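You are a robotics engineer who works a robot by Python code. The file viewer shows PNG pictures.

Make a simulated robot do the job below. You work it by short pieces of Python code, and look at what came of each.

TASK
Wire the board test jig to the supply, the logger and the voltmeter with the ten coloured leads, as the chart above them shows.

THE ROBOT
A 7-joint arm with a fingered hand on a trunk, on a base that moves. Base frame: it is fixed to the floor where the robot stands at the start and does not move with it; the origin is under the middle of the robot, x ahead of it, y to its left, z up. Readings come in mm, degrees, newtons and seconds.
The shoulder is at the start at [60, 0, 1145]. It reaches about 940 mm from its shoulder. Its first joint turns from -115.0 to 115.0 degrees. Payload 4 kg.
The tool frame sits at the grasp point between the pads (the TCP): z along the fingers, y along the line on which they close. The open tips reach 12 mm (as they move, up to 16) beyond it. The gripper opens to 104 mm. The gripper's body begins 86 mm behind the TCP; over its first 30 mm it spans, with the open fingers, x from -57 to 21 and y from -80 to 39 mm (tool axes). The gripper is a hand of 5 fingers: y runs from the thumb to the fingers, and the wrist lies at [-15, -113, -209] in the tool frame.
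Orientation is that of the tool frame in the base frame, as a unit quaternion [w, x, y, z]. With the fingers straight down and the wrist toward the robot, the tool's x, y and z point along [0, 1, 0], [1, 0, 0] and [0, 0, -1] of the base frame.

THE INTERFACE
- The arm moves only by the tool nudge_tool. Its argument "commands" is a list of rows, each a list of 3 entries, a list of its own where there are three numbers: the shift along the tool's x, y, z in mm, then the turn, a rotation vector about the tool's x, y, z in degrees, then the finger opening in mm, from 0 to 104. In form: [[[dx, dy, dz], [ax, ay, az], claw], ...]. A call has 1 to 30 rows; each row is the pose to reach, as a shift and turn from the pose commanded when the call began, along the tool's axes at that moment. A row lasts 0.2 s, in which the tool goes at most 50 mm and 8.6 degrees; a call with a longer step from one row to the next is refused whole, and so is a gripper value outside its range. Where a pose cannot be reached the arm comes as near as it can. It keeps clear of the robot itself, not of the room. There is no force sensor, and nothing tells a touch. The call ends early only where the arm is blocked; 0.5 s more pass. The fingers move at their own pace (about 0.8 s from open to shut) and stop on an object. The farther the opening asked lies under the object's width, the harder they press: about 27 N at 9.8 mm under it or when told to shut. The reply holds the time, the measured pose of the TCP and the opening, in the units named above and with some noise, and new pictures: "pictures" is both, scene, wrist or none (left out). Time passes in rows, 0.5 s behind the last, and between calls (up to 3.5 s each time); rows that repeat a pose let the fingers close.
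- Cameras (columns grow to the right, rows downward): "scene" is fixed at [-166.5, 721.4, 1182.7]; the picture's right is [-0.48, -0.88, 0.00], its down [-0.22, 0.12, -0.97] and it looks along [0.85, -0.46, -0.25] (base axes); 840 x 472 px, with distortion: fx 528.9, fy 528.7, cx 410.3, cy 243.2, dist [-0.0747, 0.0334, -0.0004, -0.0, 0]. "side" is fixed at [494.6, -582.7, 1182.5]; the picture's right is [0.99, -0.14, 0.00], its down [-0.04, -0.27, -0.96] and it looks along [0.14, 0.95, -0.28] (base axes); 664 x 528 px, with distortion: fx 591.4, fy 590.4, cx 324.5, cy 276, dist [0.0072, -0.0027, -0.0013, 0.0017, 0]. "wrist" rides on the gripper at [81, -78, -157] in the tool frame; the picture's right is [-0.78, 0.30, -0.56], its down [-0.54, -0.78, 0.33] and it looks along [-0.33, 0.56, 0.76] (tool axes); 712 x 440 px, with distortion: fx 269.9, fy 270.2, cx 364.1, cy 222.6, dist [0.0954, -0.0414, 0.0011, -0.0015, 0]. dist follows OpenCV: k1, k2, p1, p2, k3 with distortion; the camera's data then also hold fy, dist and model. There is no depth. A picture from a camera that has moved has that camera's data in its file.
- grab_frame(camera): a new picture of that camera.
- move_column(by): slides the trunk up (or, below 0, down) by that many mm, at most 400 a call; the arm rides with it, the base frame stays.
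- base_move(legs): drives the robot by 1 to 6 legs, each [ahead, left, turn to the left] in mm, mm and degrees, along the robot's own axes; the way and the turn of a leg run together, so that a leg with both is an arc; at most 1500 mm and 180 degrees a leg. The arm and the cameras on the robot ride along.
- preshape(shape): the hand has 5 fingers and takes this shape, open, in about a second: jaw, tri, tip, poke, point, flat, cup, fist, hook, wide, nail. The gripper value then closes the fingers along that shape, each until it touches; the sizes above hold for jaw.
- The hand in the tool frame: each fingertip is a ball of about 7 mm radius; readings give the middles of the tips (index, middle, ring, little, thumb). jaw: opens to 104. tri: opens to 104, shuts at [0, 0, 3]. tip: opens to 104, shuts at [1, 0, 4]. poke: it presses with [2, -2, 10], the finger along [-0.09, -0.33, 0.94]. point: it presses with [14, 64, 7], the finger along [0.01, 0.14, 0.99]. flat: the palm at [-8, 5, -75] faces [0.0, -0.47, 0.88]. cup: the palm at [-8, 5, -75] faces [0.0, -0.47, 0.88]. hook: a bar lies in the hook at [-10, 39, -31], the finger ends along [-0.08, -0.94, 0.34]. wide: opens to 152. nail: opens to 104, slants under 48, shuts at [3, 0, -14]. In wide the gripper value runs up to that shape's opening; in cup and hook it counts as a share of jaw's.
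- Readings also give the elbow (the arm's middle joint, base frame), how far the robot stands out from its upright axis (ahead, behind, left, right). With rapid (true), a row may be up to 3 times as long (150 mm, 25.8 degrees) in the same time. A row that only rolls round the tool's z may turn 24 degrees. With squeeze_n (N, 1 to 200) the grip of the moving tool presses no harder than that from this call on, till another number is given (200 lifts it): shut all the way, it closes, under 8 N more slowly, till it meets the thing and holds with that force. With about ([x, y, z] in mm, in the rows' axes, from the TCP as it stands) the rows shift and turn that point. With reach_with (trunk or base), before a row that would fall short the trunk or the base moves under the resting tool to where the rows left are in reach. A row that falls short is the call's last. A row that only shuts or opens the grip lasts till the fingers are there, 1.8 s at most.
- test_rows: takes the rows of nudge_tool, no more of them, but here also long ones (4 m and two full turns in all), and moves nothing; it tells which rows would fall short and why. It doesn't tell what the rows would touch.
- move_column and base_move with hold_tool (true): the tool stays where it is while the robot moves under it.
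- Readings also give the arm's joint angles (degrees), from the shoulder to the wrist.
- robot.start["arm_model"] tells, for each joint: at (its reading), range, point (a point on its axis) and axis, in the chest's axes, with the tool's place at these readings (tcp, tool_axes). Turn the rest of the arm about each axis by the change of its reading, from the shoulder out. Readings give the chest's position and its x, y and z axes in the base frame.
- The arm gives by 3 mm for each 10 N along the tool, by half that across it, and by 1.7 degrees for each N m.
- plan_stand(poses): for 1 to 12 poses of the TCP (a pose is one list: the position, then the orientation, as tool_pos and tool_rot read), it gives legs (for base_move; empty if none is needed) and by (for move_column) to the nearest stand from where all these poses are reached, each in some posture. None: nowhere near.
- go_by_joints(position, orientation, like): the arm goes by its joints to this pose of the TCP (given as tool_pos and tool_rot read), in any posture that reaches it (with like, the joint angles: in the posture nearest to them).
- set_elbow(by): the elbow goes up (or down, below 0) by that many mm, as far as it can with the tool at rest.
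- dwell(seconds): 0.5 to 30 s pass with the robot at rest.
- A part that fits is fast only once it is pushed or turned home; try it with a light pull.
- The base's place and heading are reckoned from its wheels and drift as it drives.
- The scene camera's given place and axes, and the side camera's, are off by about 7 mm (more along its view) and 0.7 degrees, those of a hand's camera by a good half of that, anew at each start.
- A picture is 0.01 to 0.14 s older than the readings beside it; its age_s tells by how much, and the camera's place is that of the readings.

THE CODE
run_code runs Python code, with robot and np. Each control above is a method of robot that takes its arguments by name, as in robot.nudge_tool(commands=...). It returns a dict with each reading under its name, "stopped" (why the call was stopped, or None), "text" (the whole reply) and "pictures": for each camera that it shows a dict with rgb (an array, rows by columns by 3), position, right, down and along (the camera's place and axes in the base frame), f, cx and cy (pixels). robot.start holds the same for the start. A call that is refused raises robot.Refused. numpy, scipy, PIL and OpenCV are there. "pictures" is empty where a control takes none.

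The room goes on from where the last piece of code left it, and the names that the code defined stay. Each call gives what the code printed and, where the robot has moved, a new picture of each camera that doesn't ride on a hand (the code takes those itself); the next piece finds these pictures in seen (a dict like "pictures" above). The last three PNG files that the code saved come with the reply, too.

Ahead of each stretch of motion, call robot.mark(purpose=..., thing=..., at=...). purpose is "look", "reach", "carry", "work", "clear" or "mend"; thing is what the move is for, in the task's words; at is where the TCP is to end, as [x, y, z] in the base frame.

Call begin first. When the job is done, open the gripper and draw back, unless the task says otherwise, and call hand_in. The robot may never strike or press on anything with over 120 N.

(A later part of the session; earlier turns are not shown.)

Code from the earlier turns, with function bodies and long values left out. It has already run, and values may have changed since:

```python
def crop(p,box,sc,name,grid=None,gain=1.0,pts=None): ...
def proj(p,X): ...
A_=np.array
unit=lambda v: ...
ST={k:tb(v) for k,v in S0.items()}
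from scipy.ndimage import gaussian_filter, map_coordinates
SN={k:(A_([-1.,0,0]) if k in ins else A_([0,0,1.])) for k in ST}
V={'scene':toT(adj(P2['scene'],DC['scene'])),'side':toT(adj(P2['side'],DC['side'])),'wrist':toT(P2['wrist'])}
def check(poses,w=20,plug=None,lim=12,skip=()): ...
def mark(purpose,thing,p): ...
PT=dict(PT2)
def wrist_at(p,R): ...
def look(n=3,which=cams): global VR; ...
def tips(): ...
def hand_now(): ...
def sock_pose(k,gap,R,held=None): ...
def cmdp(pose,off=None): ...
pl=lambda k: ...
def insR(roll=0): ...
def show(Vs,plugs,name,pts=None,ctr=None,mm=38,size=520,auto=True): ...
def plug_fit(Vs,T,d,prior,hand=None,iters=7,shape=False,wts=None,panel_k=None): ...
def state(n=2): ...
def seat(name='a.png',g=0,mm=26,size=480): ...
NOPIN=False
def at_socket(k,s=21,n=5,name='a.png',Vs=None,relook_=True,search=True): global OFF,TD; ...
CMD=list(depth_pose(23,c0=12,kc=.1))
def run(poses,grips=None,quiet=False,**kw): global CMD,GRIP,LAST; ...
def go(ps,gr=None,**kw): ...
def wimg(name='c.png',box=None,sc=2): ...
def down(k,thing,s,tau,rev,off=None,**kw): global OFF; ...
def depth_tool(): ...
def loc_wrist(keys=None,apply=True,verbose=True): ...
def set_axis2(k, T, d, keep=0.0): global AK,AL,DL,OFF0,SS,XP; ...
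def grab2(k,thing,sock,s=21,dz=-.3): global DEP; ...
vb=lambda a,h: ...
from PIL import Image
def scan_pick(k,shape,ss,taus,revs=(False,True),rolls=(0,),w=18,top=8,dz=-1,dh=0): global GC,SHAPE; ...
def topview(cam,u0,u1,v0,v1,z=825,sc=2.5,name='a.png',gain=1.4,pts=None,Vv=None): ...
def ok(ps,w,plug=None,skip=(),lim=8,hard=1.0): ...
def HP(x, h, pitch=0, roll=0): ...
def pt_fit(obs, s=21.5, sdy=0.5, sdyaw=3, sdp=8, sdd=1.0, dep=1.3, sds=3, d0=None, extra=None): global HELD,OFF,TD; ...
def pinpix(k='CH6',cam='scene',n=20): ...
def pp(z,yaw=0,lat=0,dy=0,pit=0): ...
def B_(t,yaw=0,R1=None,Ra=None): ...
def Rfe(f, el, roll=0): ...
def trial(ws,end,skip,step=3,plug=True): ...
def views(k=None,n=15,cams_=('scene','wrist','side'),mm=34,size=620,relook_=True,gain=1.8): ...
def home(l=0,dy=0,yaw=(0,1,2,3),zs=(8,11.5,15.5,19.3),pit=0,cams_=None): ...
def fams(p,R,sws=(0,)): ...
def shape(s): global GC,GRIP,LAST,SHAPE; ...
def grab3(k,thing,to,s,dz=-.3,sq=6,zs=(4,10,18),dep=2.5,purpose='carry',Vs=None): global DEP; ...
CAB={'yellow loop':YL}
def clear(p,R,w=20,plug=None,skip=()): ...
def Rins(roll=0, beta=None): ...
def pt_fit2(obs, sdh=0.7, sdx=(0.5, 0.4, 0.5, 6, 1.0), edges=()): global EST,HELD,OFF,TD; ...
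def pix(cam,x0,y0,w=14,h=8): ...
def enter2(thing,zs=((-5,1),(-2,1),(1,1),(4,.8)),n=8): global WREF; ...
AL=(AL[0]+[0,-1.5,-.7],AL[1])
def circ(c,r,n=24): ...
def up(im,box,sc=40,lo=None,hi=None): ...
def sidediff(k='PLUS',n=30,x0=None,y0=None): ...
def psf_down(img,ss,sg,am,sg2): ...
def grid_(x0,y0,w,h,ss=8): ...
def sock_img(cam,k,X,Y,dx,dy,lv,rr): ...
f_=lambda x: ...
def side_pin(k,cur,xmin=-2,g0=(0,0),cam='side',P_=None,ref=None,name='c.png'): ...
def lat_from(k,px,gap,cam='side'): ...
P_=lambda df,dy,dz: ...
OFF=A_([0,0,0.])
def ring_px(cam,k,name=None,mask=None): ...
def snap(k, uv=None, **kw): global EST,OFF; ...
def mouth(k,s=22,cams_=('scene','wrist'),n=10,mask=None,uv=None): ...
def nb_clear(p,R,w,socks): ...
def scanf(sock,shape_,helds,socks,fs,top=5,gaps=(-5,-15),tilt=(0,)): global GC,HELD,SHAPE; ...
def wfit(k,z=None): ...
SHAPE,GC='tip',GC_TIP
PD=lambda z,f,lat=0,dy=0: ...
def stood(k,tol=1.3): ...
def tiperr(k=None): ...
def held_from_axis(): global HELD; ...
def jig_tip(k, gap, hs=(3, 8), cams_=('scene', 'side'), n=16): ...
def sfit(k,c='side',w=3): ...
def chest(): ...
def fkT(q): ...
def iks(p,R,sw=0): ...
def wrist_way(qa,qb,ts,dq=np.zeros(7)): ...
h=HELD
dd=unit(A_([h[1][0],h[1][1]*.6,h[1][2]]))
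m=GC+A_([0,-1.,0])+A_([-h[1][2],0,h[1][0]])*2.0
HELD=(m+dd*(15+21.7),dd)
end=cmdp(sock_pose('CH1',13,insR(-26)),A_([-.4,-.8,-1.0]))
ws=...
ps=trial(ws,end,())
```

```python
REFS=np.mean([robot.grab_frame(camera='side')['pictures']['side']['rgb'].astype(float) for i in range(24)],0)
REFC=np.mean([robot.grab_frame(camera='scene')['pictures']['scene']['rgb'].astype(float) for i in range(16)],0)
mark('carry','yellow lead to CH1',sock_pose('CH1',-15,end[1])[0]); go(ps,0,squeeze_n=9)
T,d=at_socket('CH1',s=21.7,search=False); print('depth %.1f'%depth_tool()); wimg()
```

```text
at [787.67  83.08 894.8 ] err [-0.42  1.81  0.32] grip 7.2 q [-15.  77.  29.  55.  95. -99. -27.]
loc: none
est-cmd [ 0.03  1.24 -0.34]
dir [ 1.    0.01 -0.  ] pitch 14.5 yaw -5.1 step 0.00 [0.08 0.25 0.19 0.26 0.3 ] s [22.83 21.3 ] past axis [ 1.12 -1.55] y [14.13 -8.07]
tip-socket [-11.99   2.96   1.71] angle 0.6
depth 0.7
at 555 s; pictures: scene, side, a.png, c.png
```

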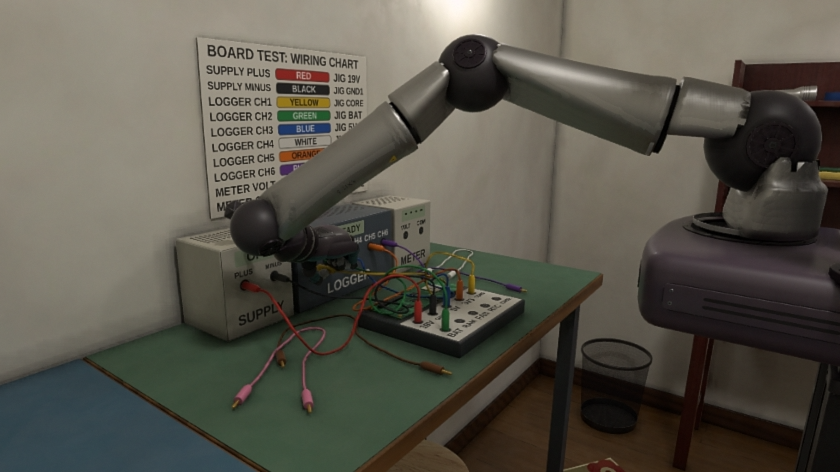

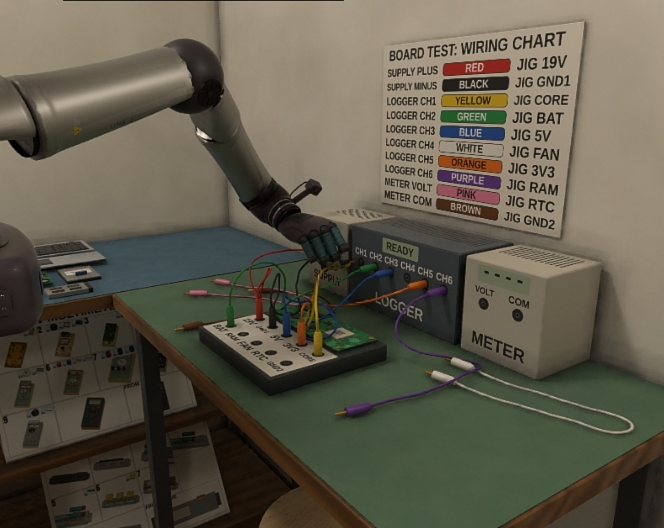

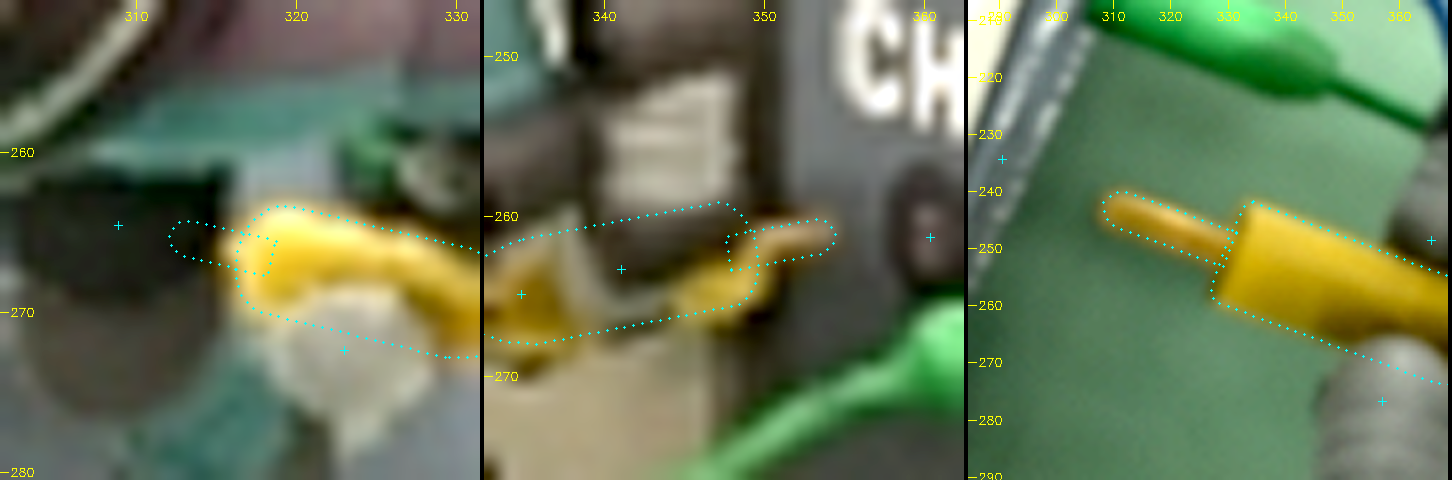

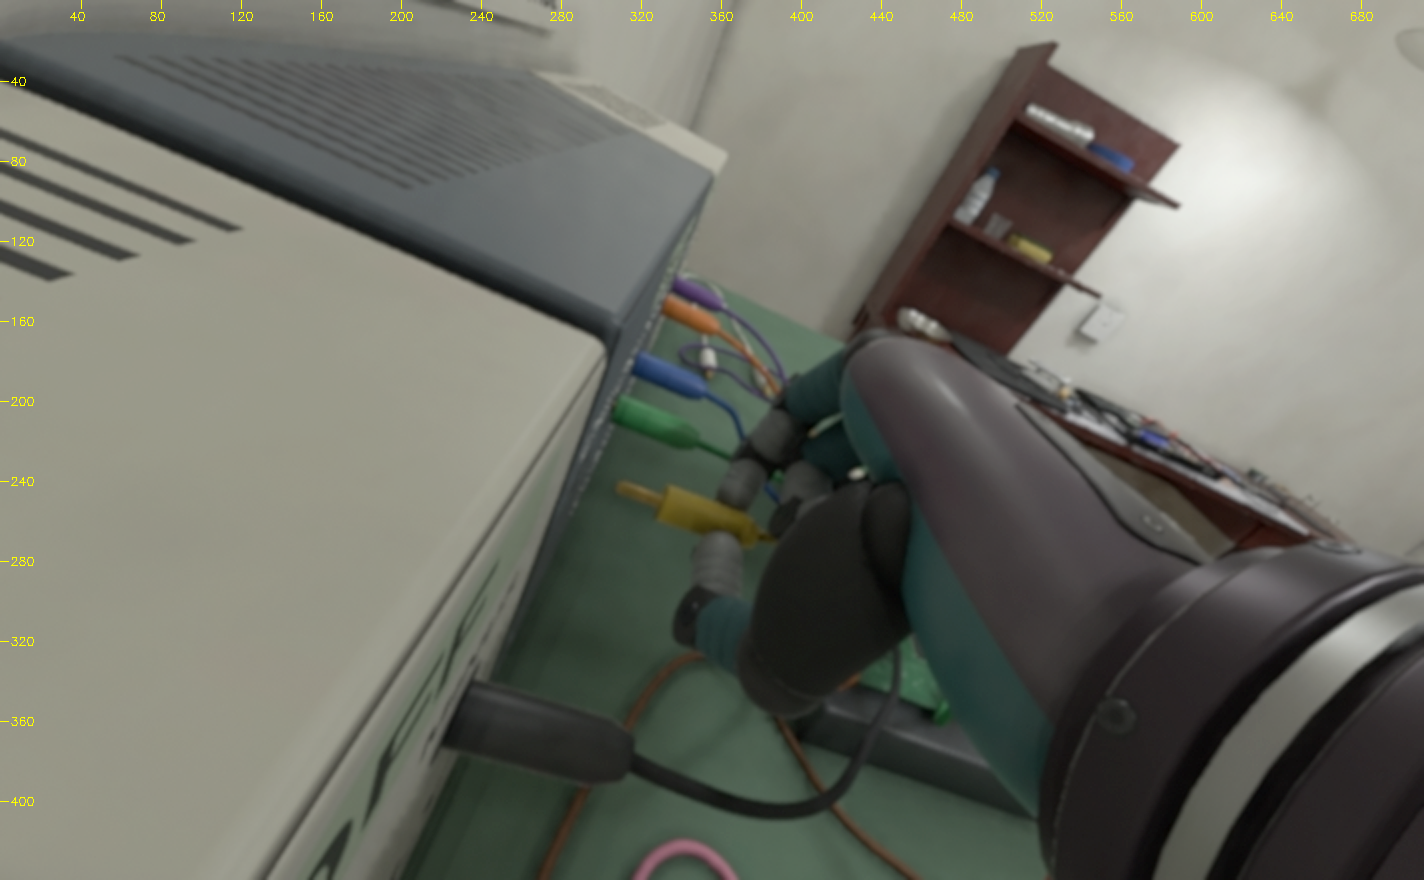

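```python
def loc_plugs(socks,sd=1.5,name='b.png',apply=True):
    # place the wrist camera by seated plugs whose pose is known
    global NOPIN,EST,OFF
    A=[];b=[]; NOPIN=True; c=V['wrist']
    try:
        for k in socks:
            T0_,d0=ST[k]-SN[k]*15,-SN[k]; r_=unit(ST[k]+SN[k]*17-c['position'])
            T,d,inf=plug_fit({'wrist':c},T0_,d0,lambda T,d:np.r_[((T-T0_)@r_)/.05,(T-T0_)/4,(d-d0)/.01],hand_now(),iters=10)
            e=(T-32*d)-(T0_-32*d0); M=np.eye(3)-np.outer(r_,r_); A.append(M/.3); b.append(-M@e/.3); print(k,'seen off by',e)
    finally: NOPIN=False
    x=np.linalg.lstsq(np.vstack(A+[np.eye(3)/sd]),np.concatenate(b+[np.zeros(3)]),rcond=None)[0]; print('hand shift',x,'res',[((a@x-b_)*.3).round(2) for a,b_ in zip(A,b)])
    if apply: EST=(EST[0]+x,EST[1]); V['wrist']=wrist_at(*EST); OFF=EST[0]-CMD[0]
    ims=[]
    for k in socks:
        show({'wrist':V['wrist']},[(ST[k]-SN[k]*15,-SN[k])],name,mm=26,size=380,ctr=ST[k]+SN[k]*16); ims.append(np.array(Image.open(name)))
    Image.fromarray(np.hstack(ims)).save(name)
look(12); loc_wrist(); loc_plugs(['CH2','CH3','MINUS'])
T,d=at_socket('CH1',s=21.7,search=False,relook_=False); print('depth %.1f'%depth_tool())
```

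```text
loc: none
CH2 seen off by [-0.87 -0.38  0.61]
CH3 seen off by [ 0.34 -0.57  0.8 ]
MINUS seen off by [ 0.29  0.09 -0.42]
hand shift [-0.   -0.95 -1.42] res [array([-0.81,  0.02,  0.03]), array([ 0.39, -0.07,  0.11]), array([ 0.42,  0.08, -0.08])]
dir [1.   0.04 0.02] pitch 12.4 yaw -6.1 step 0.02 [0.07 0.25 0.19 0.25 0.28] s [23.12 21.16] past axis [ 1.67 -1.02] y [15.01 -7.19]
tip-socket [-11.97   3.62   1.6 ] angle 2.6
depth 0.1
at 555 s; pictures: b.png, a.png
```

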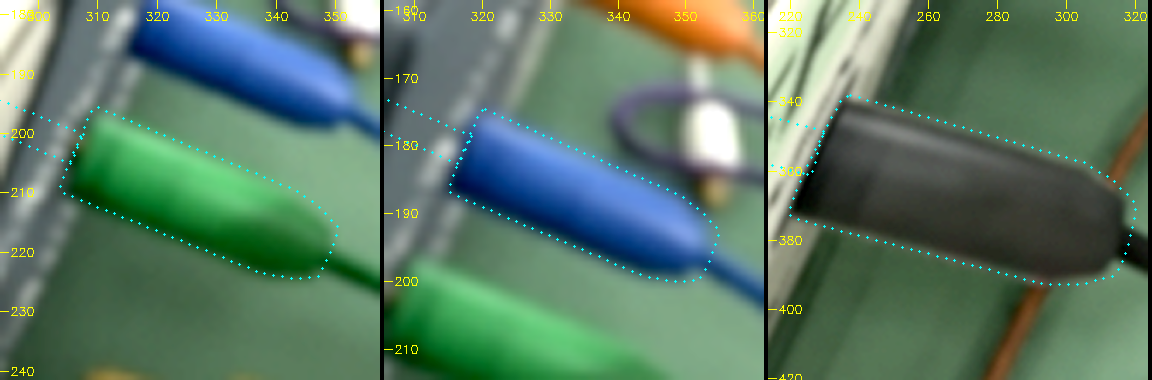

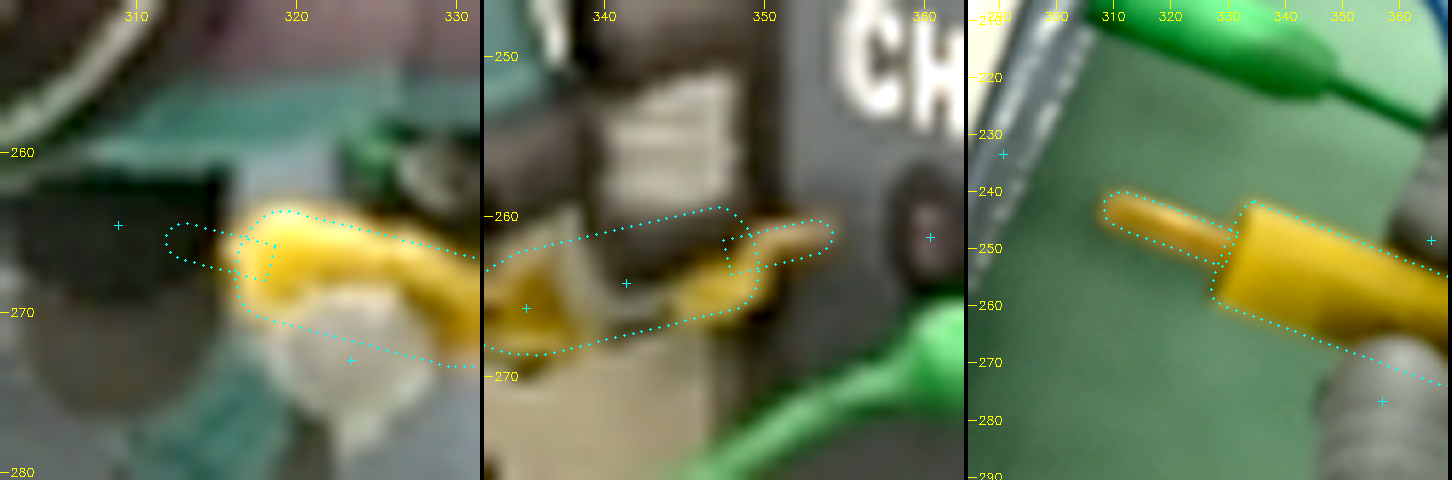

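```python
T=ST['CH1']+A_([-12,3.4,1.6]); d=unit([1,.025,.01]); set_axis2('CH1',T,d); held_from_axis()
mark('work','yellow lead into CH1',pp(15)[0])
run([pp(-8),pp(-3.2)],0,squeeze_n=14)
look(14); loc_wrist(verbose=False); loc_plugs(['CH2','CH3','MINUS'])
T,d=at_socket('CH1',s=21.7,search=False,relook_=False); tiperr(); cur=sidediff('CH1')
```

```text
s 22.4 turn [ 0.    0.57 -1.43] DL [-0. -0. -0.] {('MINUS', 'thumb'): (10.3, 0), ('CH2', 'index'): (10.8, 0), ('instr', 'thumb'): (11.2, 0)}
at [795.63  79.09 893.2 ] err [-0.93  0.31 -0.05] grip 7.7 q [ -15.   79.   29.   51.   95. -100.  -29.]
loc: none
CH2 seen off by [-2.46 -0.28  0.87]
CH3 seen off by [-3.21 -0.34  0.96]
MINUS seen off by [ 0.41 -0.17 -0.01]
hand shift [ 1.68 -0.06 -0.9 ] res [array([-0.75, -0.02,  0.17]), array([-1.5 ,  0.01,  0.27]), array([ 2.18,  0.02, -0.4 ])]
dir [1.   0.02 0.06] pitch 9.7 yaw -5.1 step 0.00 [0.09 0.27 0.2  0.27 0.31] s [22.05 20.79] past axis [-0.47 -1.9 ] y [13.4 -8.6]
tip-socket [-3.18 -1.1   2.44] angle 3.8
tip: gap 3.2 lat -1.66 dy 2.06
centre [360.42 261.37] scale 0.42
    [355 356 357 358 359 360 361 362 363 364]
257 [ 0  0 -1 -2 -2 -2 -1  2  4  6] [20 20 19 18 13  9 13 20 23 25]
258 [-3 -3 -5 -4 -4 -3 -2  0  3  5] [17 17 16 11  6  7  8 14 22 25]
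259 [-5 -4 -5 -4 -4 -4 -2 -1  2  3] [15 16 16  8  6  7  8 10 20 24]
260 [-6 -2  3 11 13 -1 -2 -3  0  3] [14 18 23 23 25 18 13  8 14 23]
261 [11 12 10 16 13 -1  1 -2 -1  2] [31 32 30 28 25 14 13 11 10 23]
262 [18  8  6 10  7  0  0 -2 -1  1] [38 28 26 23 18 18 14 11 10 22]
263 [ 9 -5 -5 -5 -4 -2 -2 -2 -2 -2] [29 16 15  9  6 14 14  9  8 18]
264 [ 2 -8 -8 -7 -6 -4 -5 -5 -6 -2] [21 12 13 12  5  6  5  4  6 17]
265 [-4 -7 -6 -6 -6 -5 -2  0  0 18] [16 13 14 14  9  4  7 10 15 43]
at 556 s; pictures: scene, side, b.png, a.png
```

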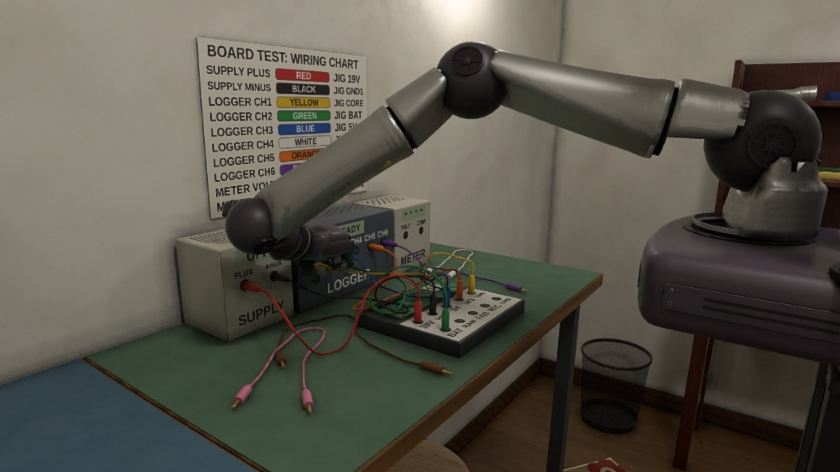

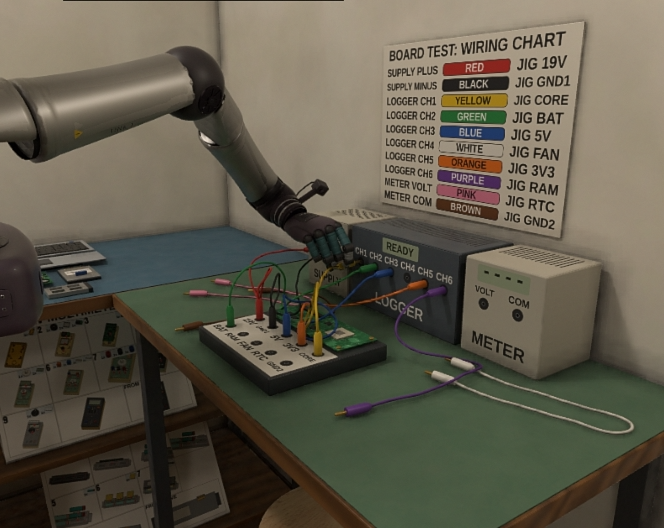

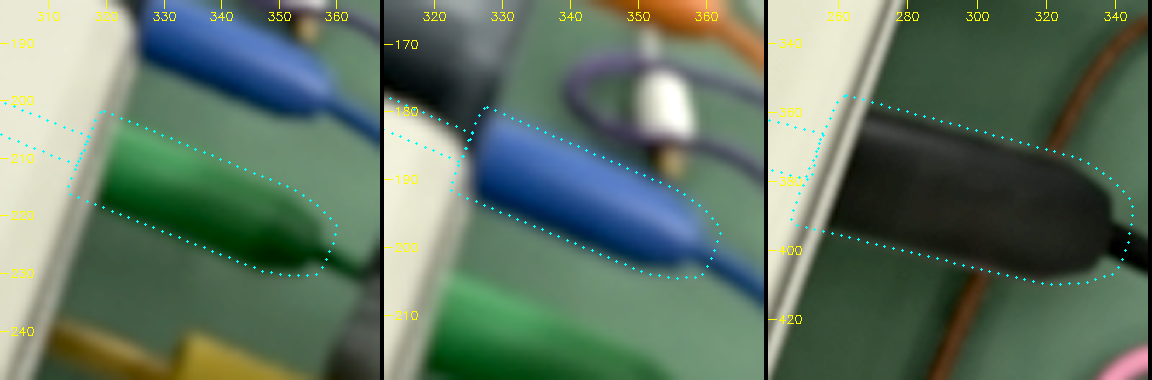

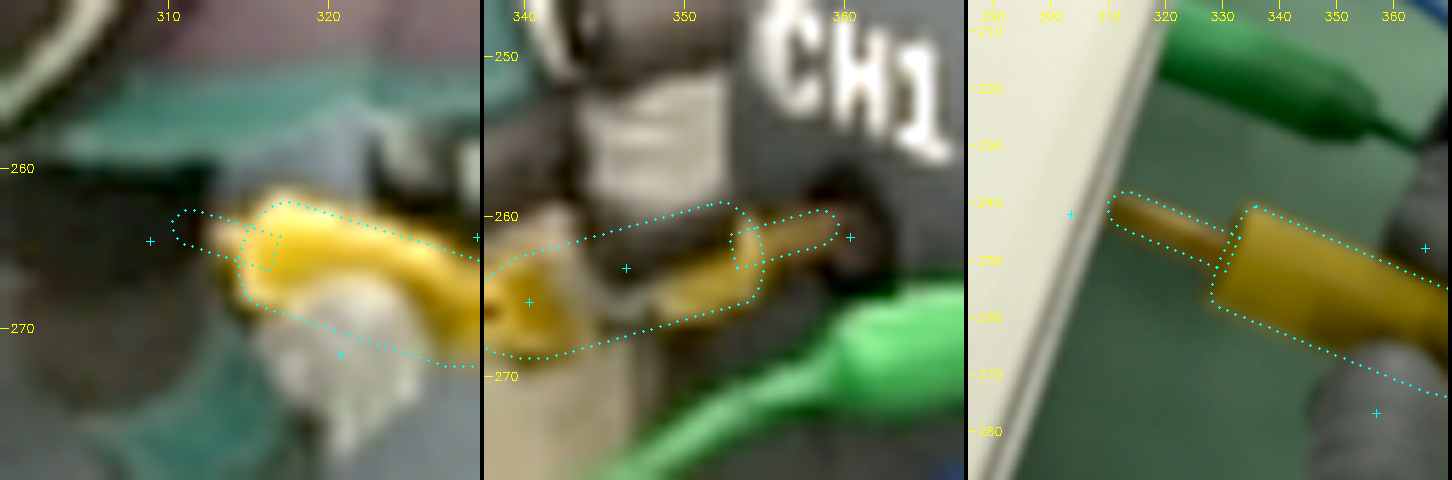

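```python
def pin_cross(cam,k,gs,ch=None,hw=4.,im=None,verbose=True):
    # offset of the gold pin from the socket's axis across the camera's ray (mm), at the distances gs from the panel
    c=V[cam]; im=(c['rgb'] if im is None else im).astype(float); I=im[...,0]-im[...,2] if ch is None else ch(im); n=SN[k]; r_=unit(ST[k]+n*np.mean(gs)-c['position']); e=unit(np.cross(n,r_)); e*=np.sign(e[2]) if abs(e[2])>.2 else np.sign(e[1]); out=[]
    ts=np.arange(-hw-2,hw+2.01,.2)
    for g in gs:
        cen=0
        for it in range(2):
            uv=proj(c,ST[k]+n*g+np.outer(ts+cen,e)); pr=map_coordinates(I,[uv[:,1],uv[:,0]],order=1); pr=pr-np.linspace(pr[:3].mean(),pr[-3:].mean(),len(ts)); pr=np.clip(pr-.3*pr.max(),0,None); cen=cen+pr@ts/pr.sum()
        out.append(cen)
    if verbose: print(cam,'across',e.round(2),'at',list(gs),np.round(out,2))
    return e,A_(out)
pin_cross('side','CH1',[5,7,9,11,13],im=cur,hw=3); pin_cross('side','CH1',[5,7,9,11,13],im=cur-.42*REFS,ch=lambda im:im.mean(2),hw=2.5)
pin_cross('wrist','CH1',[6,8,10,12,14,16],hw=3,ch=lambda im:im[...,0]-im[...,1]*.8)
pin_cross('wrist','CH1',[22,25,28],hw=8)
pin_cross('scene','CH1',[12,14,16,20,24],hw=7)
crop(np.clip(cur,0,255).astype('uint8'),(340,250,372,274),30,'c.png',grid=5,gain=1.8,pts=proj(V['side'],A_([ST['CH1']+SN['CH1']*g for g in (0,5,10,15,20)])))
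```

```text
side across [0.   0.32 0.95] at [5, 7, 9, 11, 13] [1.38 1.27 1.14 0.95 0.41]
side across [0.   0.32 0.95] at [5, 7, 9, 11, 13] [1.51 1.33 1.44 1.3  1.32]
wrist across [ 0.   -0.63  0.77] at [6, 8, 10, 12, 14, 16] [2.5  2.55 2.55 2.53 2.26 2.04]
wrist across [ 0.   -0.63  0.77] at [22, 25, 28] [2.43 2.22 2.38]
scene across [ 0.   -0.4   0.92] at [12, 14, 16, 20, 24] [2.18 2.12 2.03 2.47 3.59]
at 556 s; pictures: c.png
```

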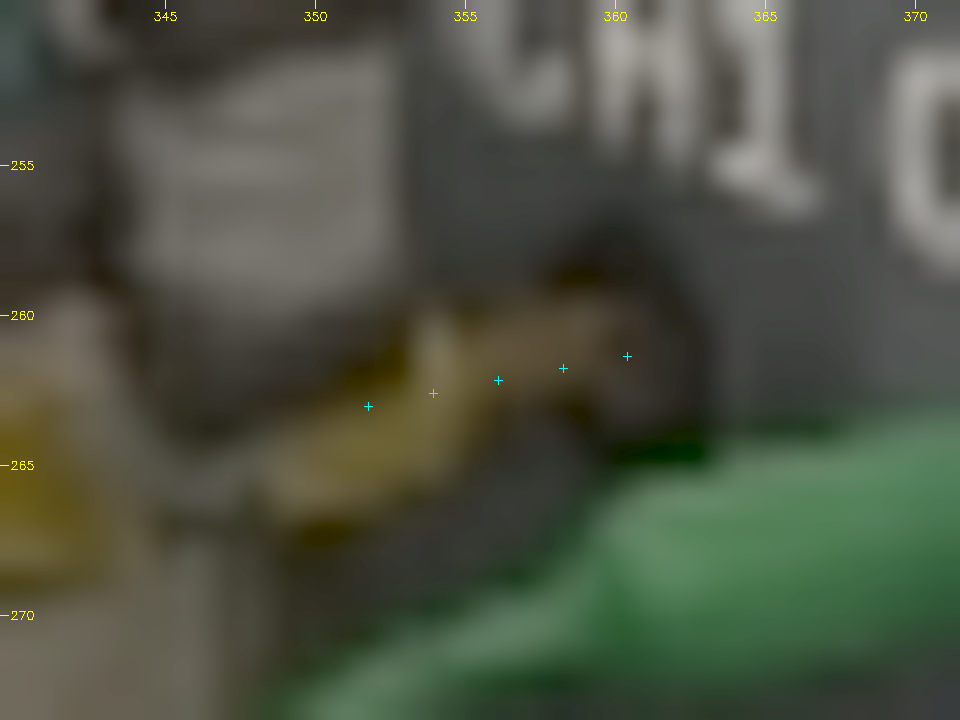

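```python
sv=V['side']['rgb']; V['side']['rgb']=REFS; ring_px('side','CH1',mask=lambda x,y:y<264.5); V['side']['rgb']=sv
def latdy(e):
    nn=SN[AK]; zt=AL[1][:,2]; l=unit(zt-(zt@nn)*nn); y=unit(AL[1][:,1]-(AL[1][:,1]@nn)*nn); return A_([e@l,e@y])
L,DY=-latdy(A_([0,-1.5,1.85])); print(L,DY)
run([pp(-1.9,0,L,DY)],0)
look(16); loc_wrist(verbose=False); loc_plugs(['CH2','CH3','MINUS'])
cur=np.mean([robot.grab_frame(camera='side')['pictures']['side']['rgb'].astype(float) for i in range(24)],0)
pin_cross('side','CH1',[4,6,8,10,12],im=cur,hw=3); pin_cross('side','CH1',[4,6,8,10,12],im=cur-.42*REFS,ch=lambda im:im.mean(2),hw=2.5)
pin_cross('wrist','CH1',[7,8,10,12,14],hw=3,ch=lambda im:im[...,0]-im[...,1]*.8)
pin_cross('wrist','CH1',[21,24,27],hw=8)
pin_cross('scene','CH1',[12,14,16,20],hw=7); seat(g=15+1.9)
```

```text
side CH1 ring off px [0.09 0.01] rms 6.0 contrast 21
0.9518492389790552 -2.160915725706877
at [797.02  78.97 891.2 ] err [-0.84 -1.32 -0.25] grip 7.7 q [ -15.   79.   29.   50.   95. -100.  -30.]
loc: none
CH2 seen off by [ 0.05 -0.63  1.03]
CH3 seen off by [ 1.49 -0.79  1.14]
MINUS seen off by [ 0.36 -0.59  0.22]
hand shift [-0.77 -0.04 -1.47] res [array([-0.62,  0.07,  0.01]), array([ 0.8 , -0.1 ,  0.03]), array([-0.15,  0.03,  0.02])]
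side across [0.   0.32 0.95] at [4, 6, 8, 10, 12] [-0.13 -0.13 -0.21 -0.42 -0.74]
side across [0.   0.32 0.95] at [4, 6, 8, 10, 12] [-0.49 -0.35 -0.22 -0.02 -0.13]
wrist across [ 0.   -0.62  0.78] at [7, 8, 10, 12, 14] [ 0.13  0.66  0.3   0.03 -0.12]
wrist across [ 0.   -0.62  0.78] at [21, 24, 27] [ 0.09 -0.15 -0.31]
scene across [ 0.   -0.4   0.92] at [12, 14, 16, 20] [0.17 0.4  0.71 1.43]
at 556 s; pictures: scene, side, b.png, a.png
```

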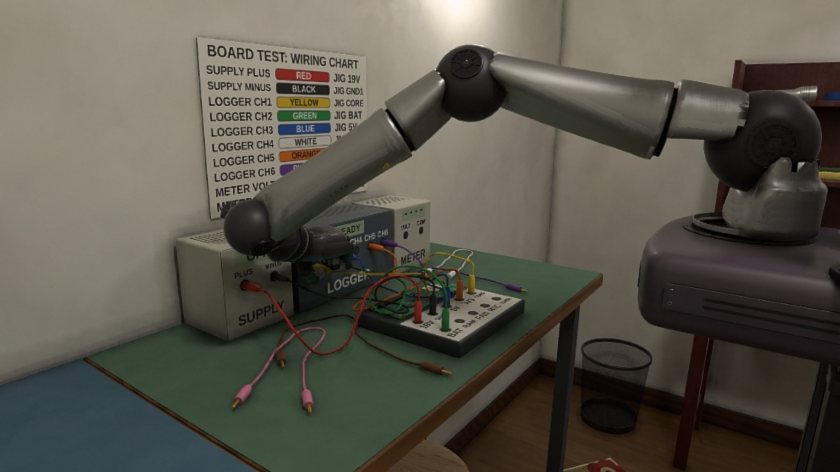

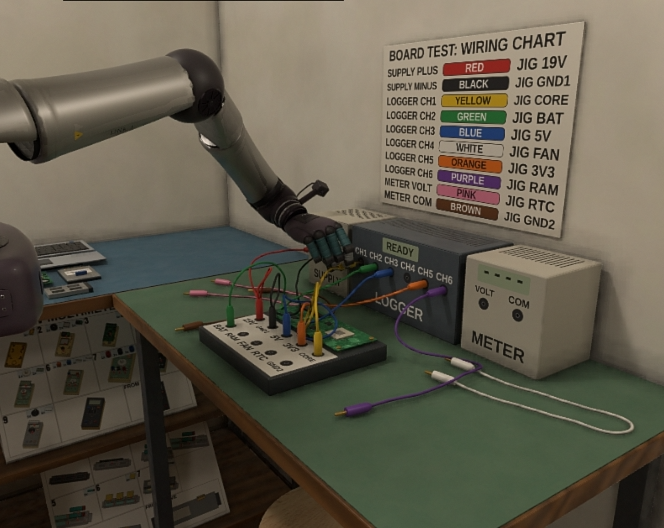

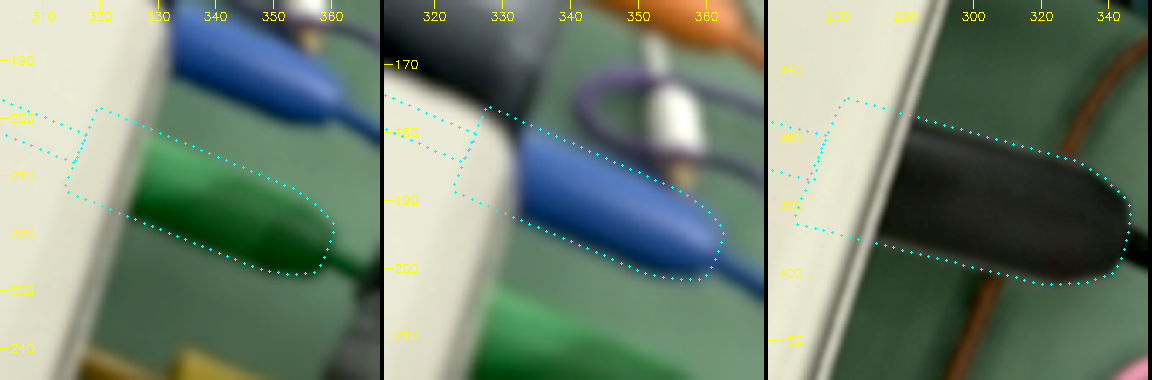

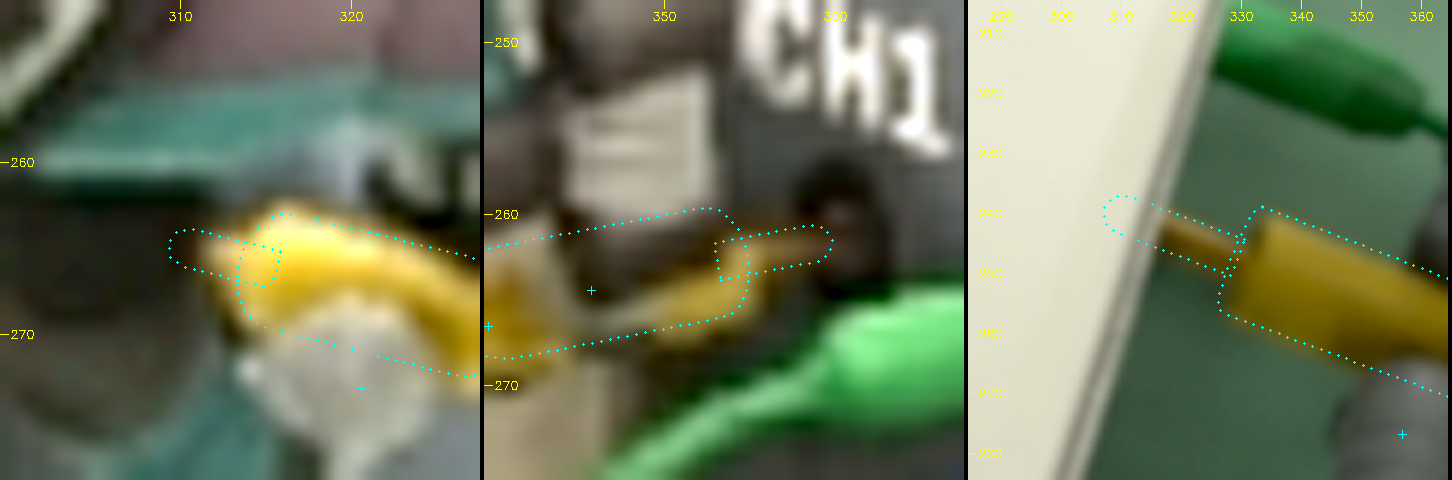

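```python
run([pp(1.2,0,L,DY),pp(4,0,L,DY),pp(6.5,0,L,DY)],0); state(10); seat(g=15-6)
```

```text
at [805.11  78.92 892.6 ] err [-1.15 -1.37  1.15] grip 7.3 q [ -16.   80.   28.   47.   95. -100.  -32.]
loc: none
  give 0.5 (lat -1.3, y 2.6) tips over panel [31.63 29.88] past axis [ 0.69 -2.11] y [14.41 -7.29]
at 558 s; pictures: scene, side, a.png
```

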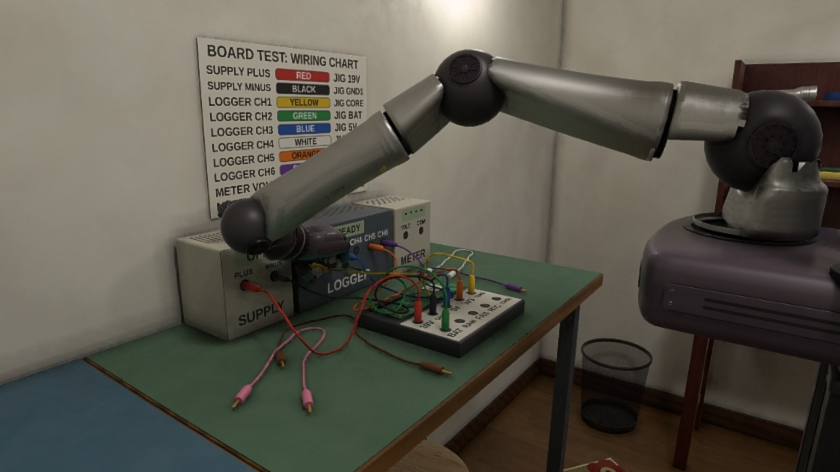

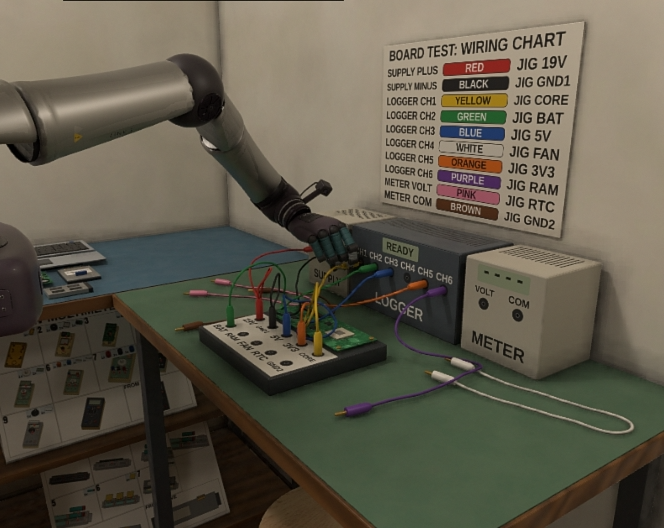

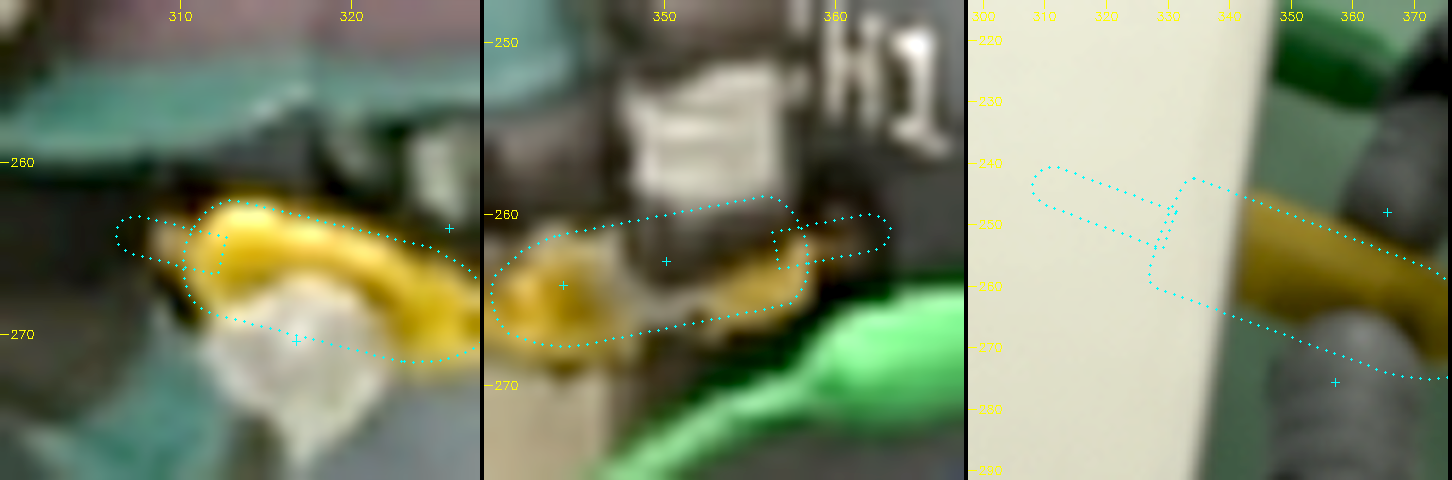

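```python
print(check([pp(20,1,L,DY)],10,lim=14))
home(L,DY,yaw=(0,.3,.7,1.2),zs=(9.5,13,16.5,19.8))
```

```text
{('instr', 'thumb'): (5.6, 0), ('MINUS', 'thumb'): (8.0, 0), ('CH2', 'index'): (10.7, 0), ('instr', 'index'): (11.4, 0), ('instr', 'wrist'): (12.4, 0)}
at [816.51  79.71 891.7 ] err [-3.05 -0.57  0.24] grip 6.4 q [ -17.   82.   28.   42.   95. -100.  -34.]
loc: none
  give 2.6 (lat -1.4, y 1.5) tips over panel [19.48 20.53] past axis [ 0.22 -1.42] y [11.48 -9.18]
at 559 s; pictures: scene, side, a.png
```

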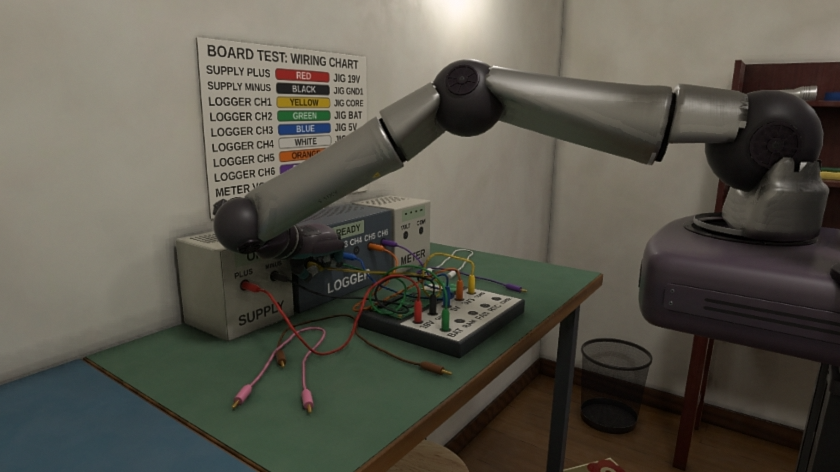

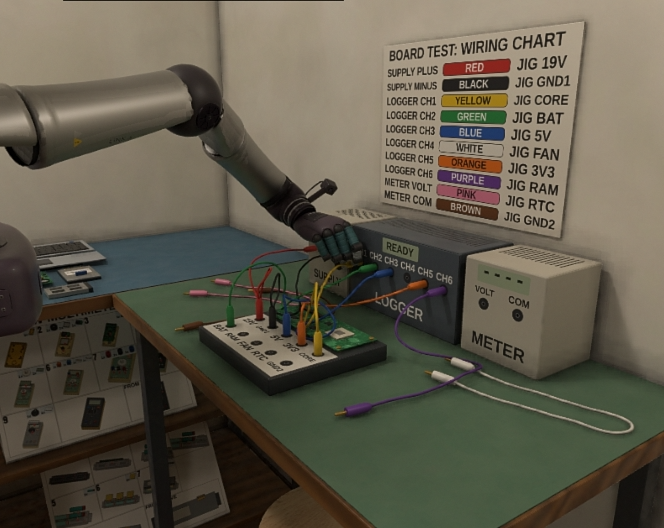

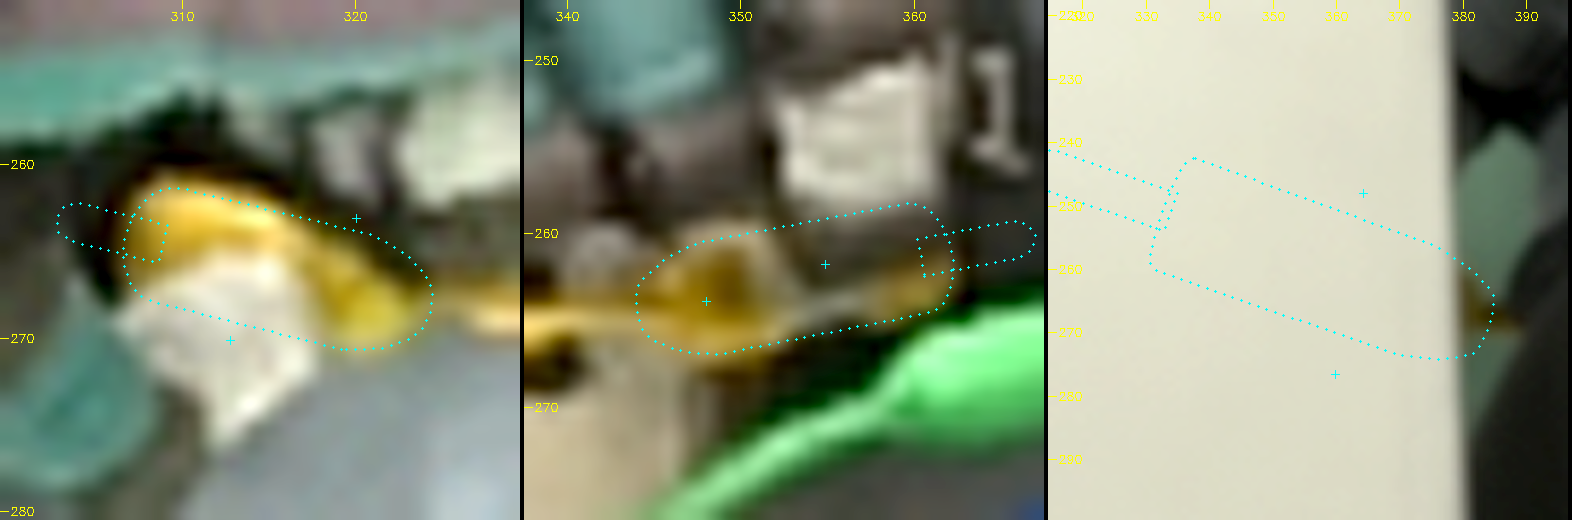

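```python
run([pp(21.2,1.4,L,DY)],0); run([pp(18,1,L,DY),pp(15.4,.7,L,DY)],0); state(10); seat()
```

```text
at [816.82  79.67 891.5 ] err [-4.14 -0.61  0.04] grip 6.5 q [ -17.   83.   28.   42.   95. -100.  -34.]
at [813.96  79.95 890.9 ] err [-1.2  -0.33 -0.56] grip 6.4 q [ -16.   82.   28.   43.   94. -100.  -33.]
loc: none
  give 1.2 (lat -1.4, y 1.8) tips over panel [19.49 21.93] past axis [ 0.26 -1.42] y [11.5  -8.15]
at 560 s; pictures: scene, side, a.png
```

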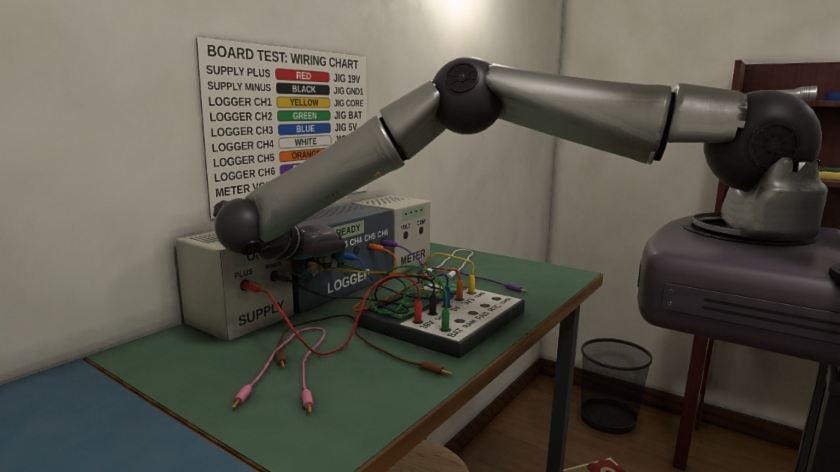

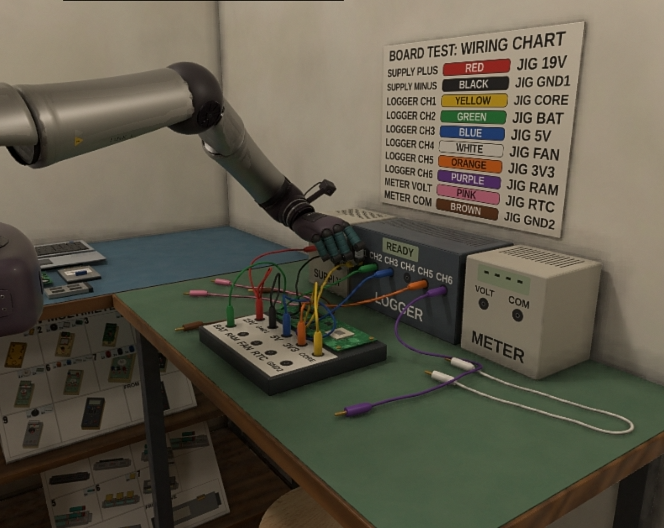

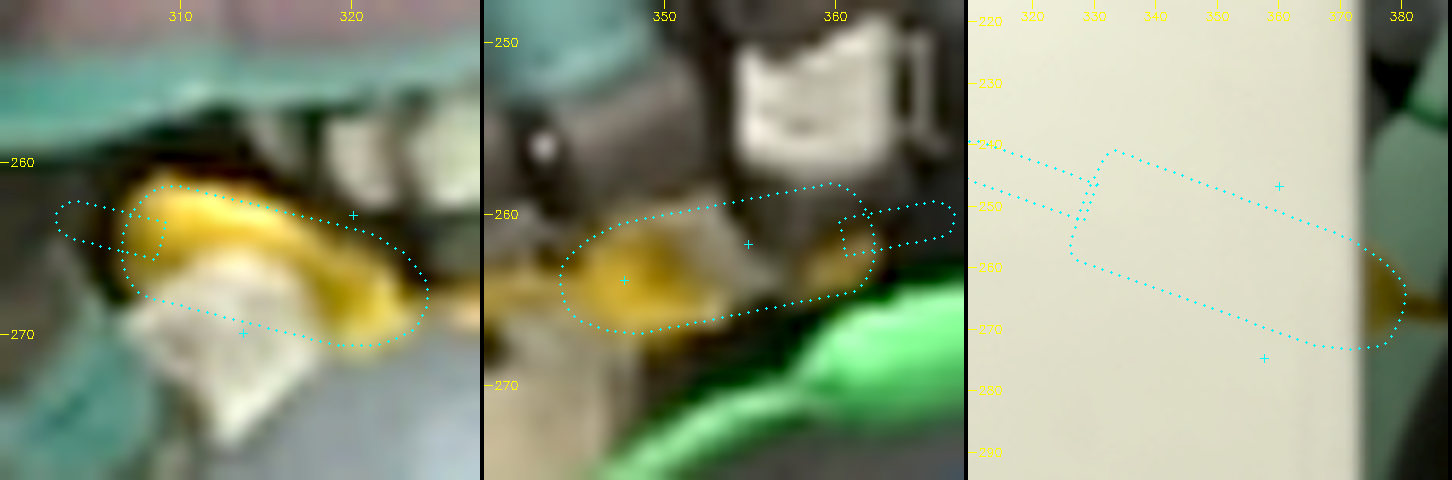

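```python
run([pp(12.7,.4,L,DY)],0); state(10); seat()
```

```text
at [814.18  79.95 891.3 ] err [ 1.72 -0.33 -0.16] grip 6.0 q [ -16.   82.   28.   44.   94. -100.  -33.]
loc: none
  give -2.3 (lat -1.5, y 1.0) tips over panel [22.31 20.52] past axis [-0.2  -0.96] y [11.04 -9.26]
at 561 s; pictures: scene, side, a.png
```

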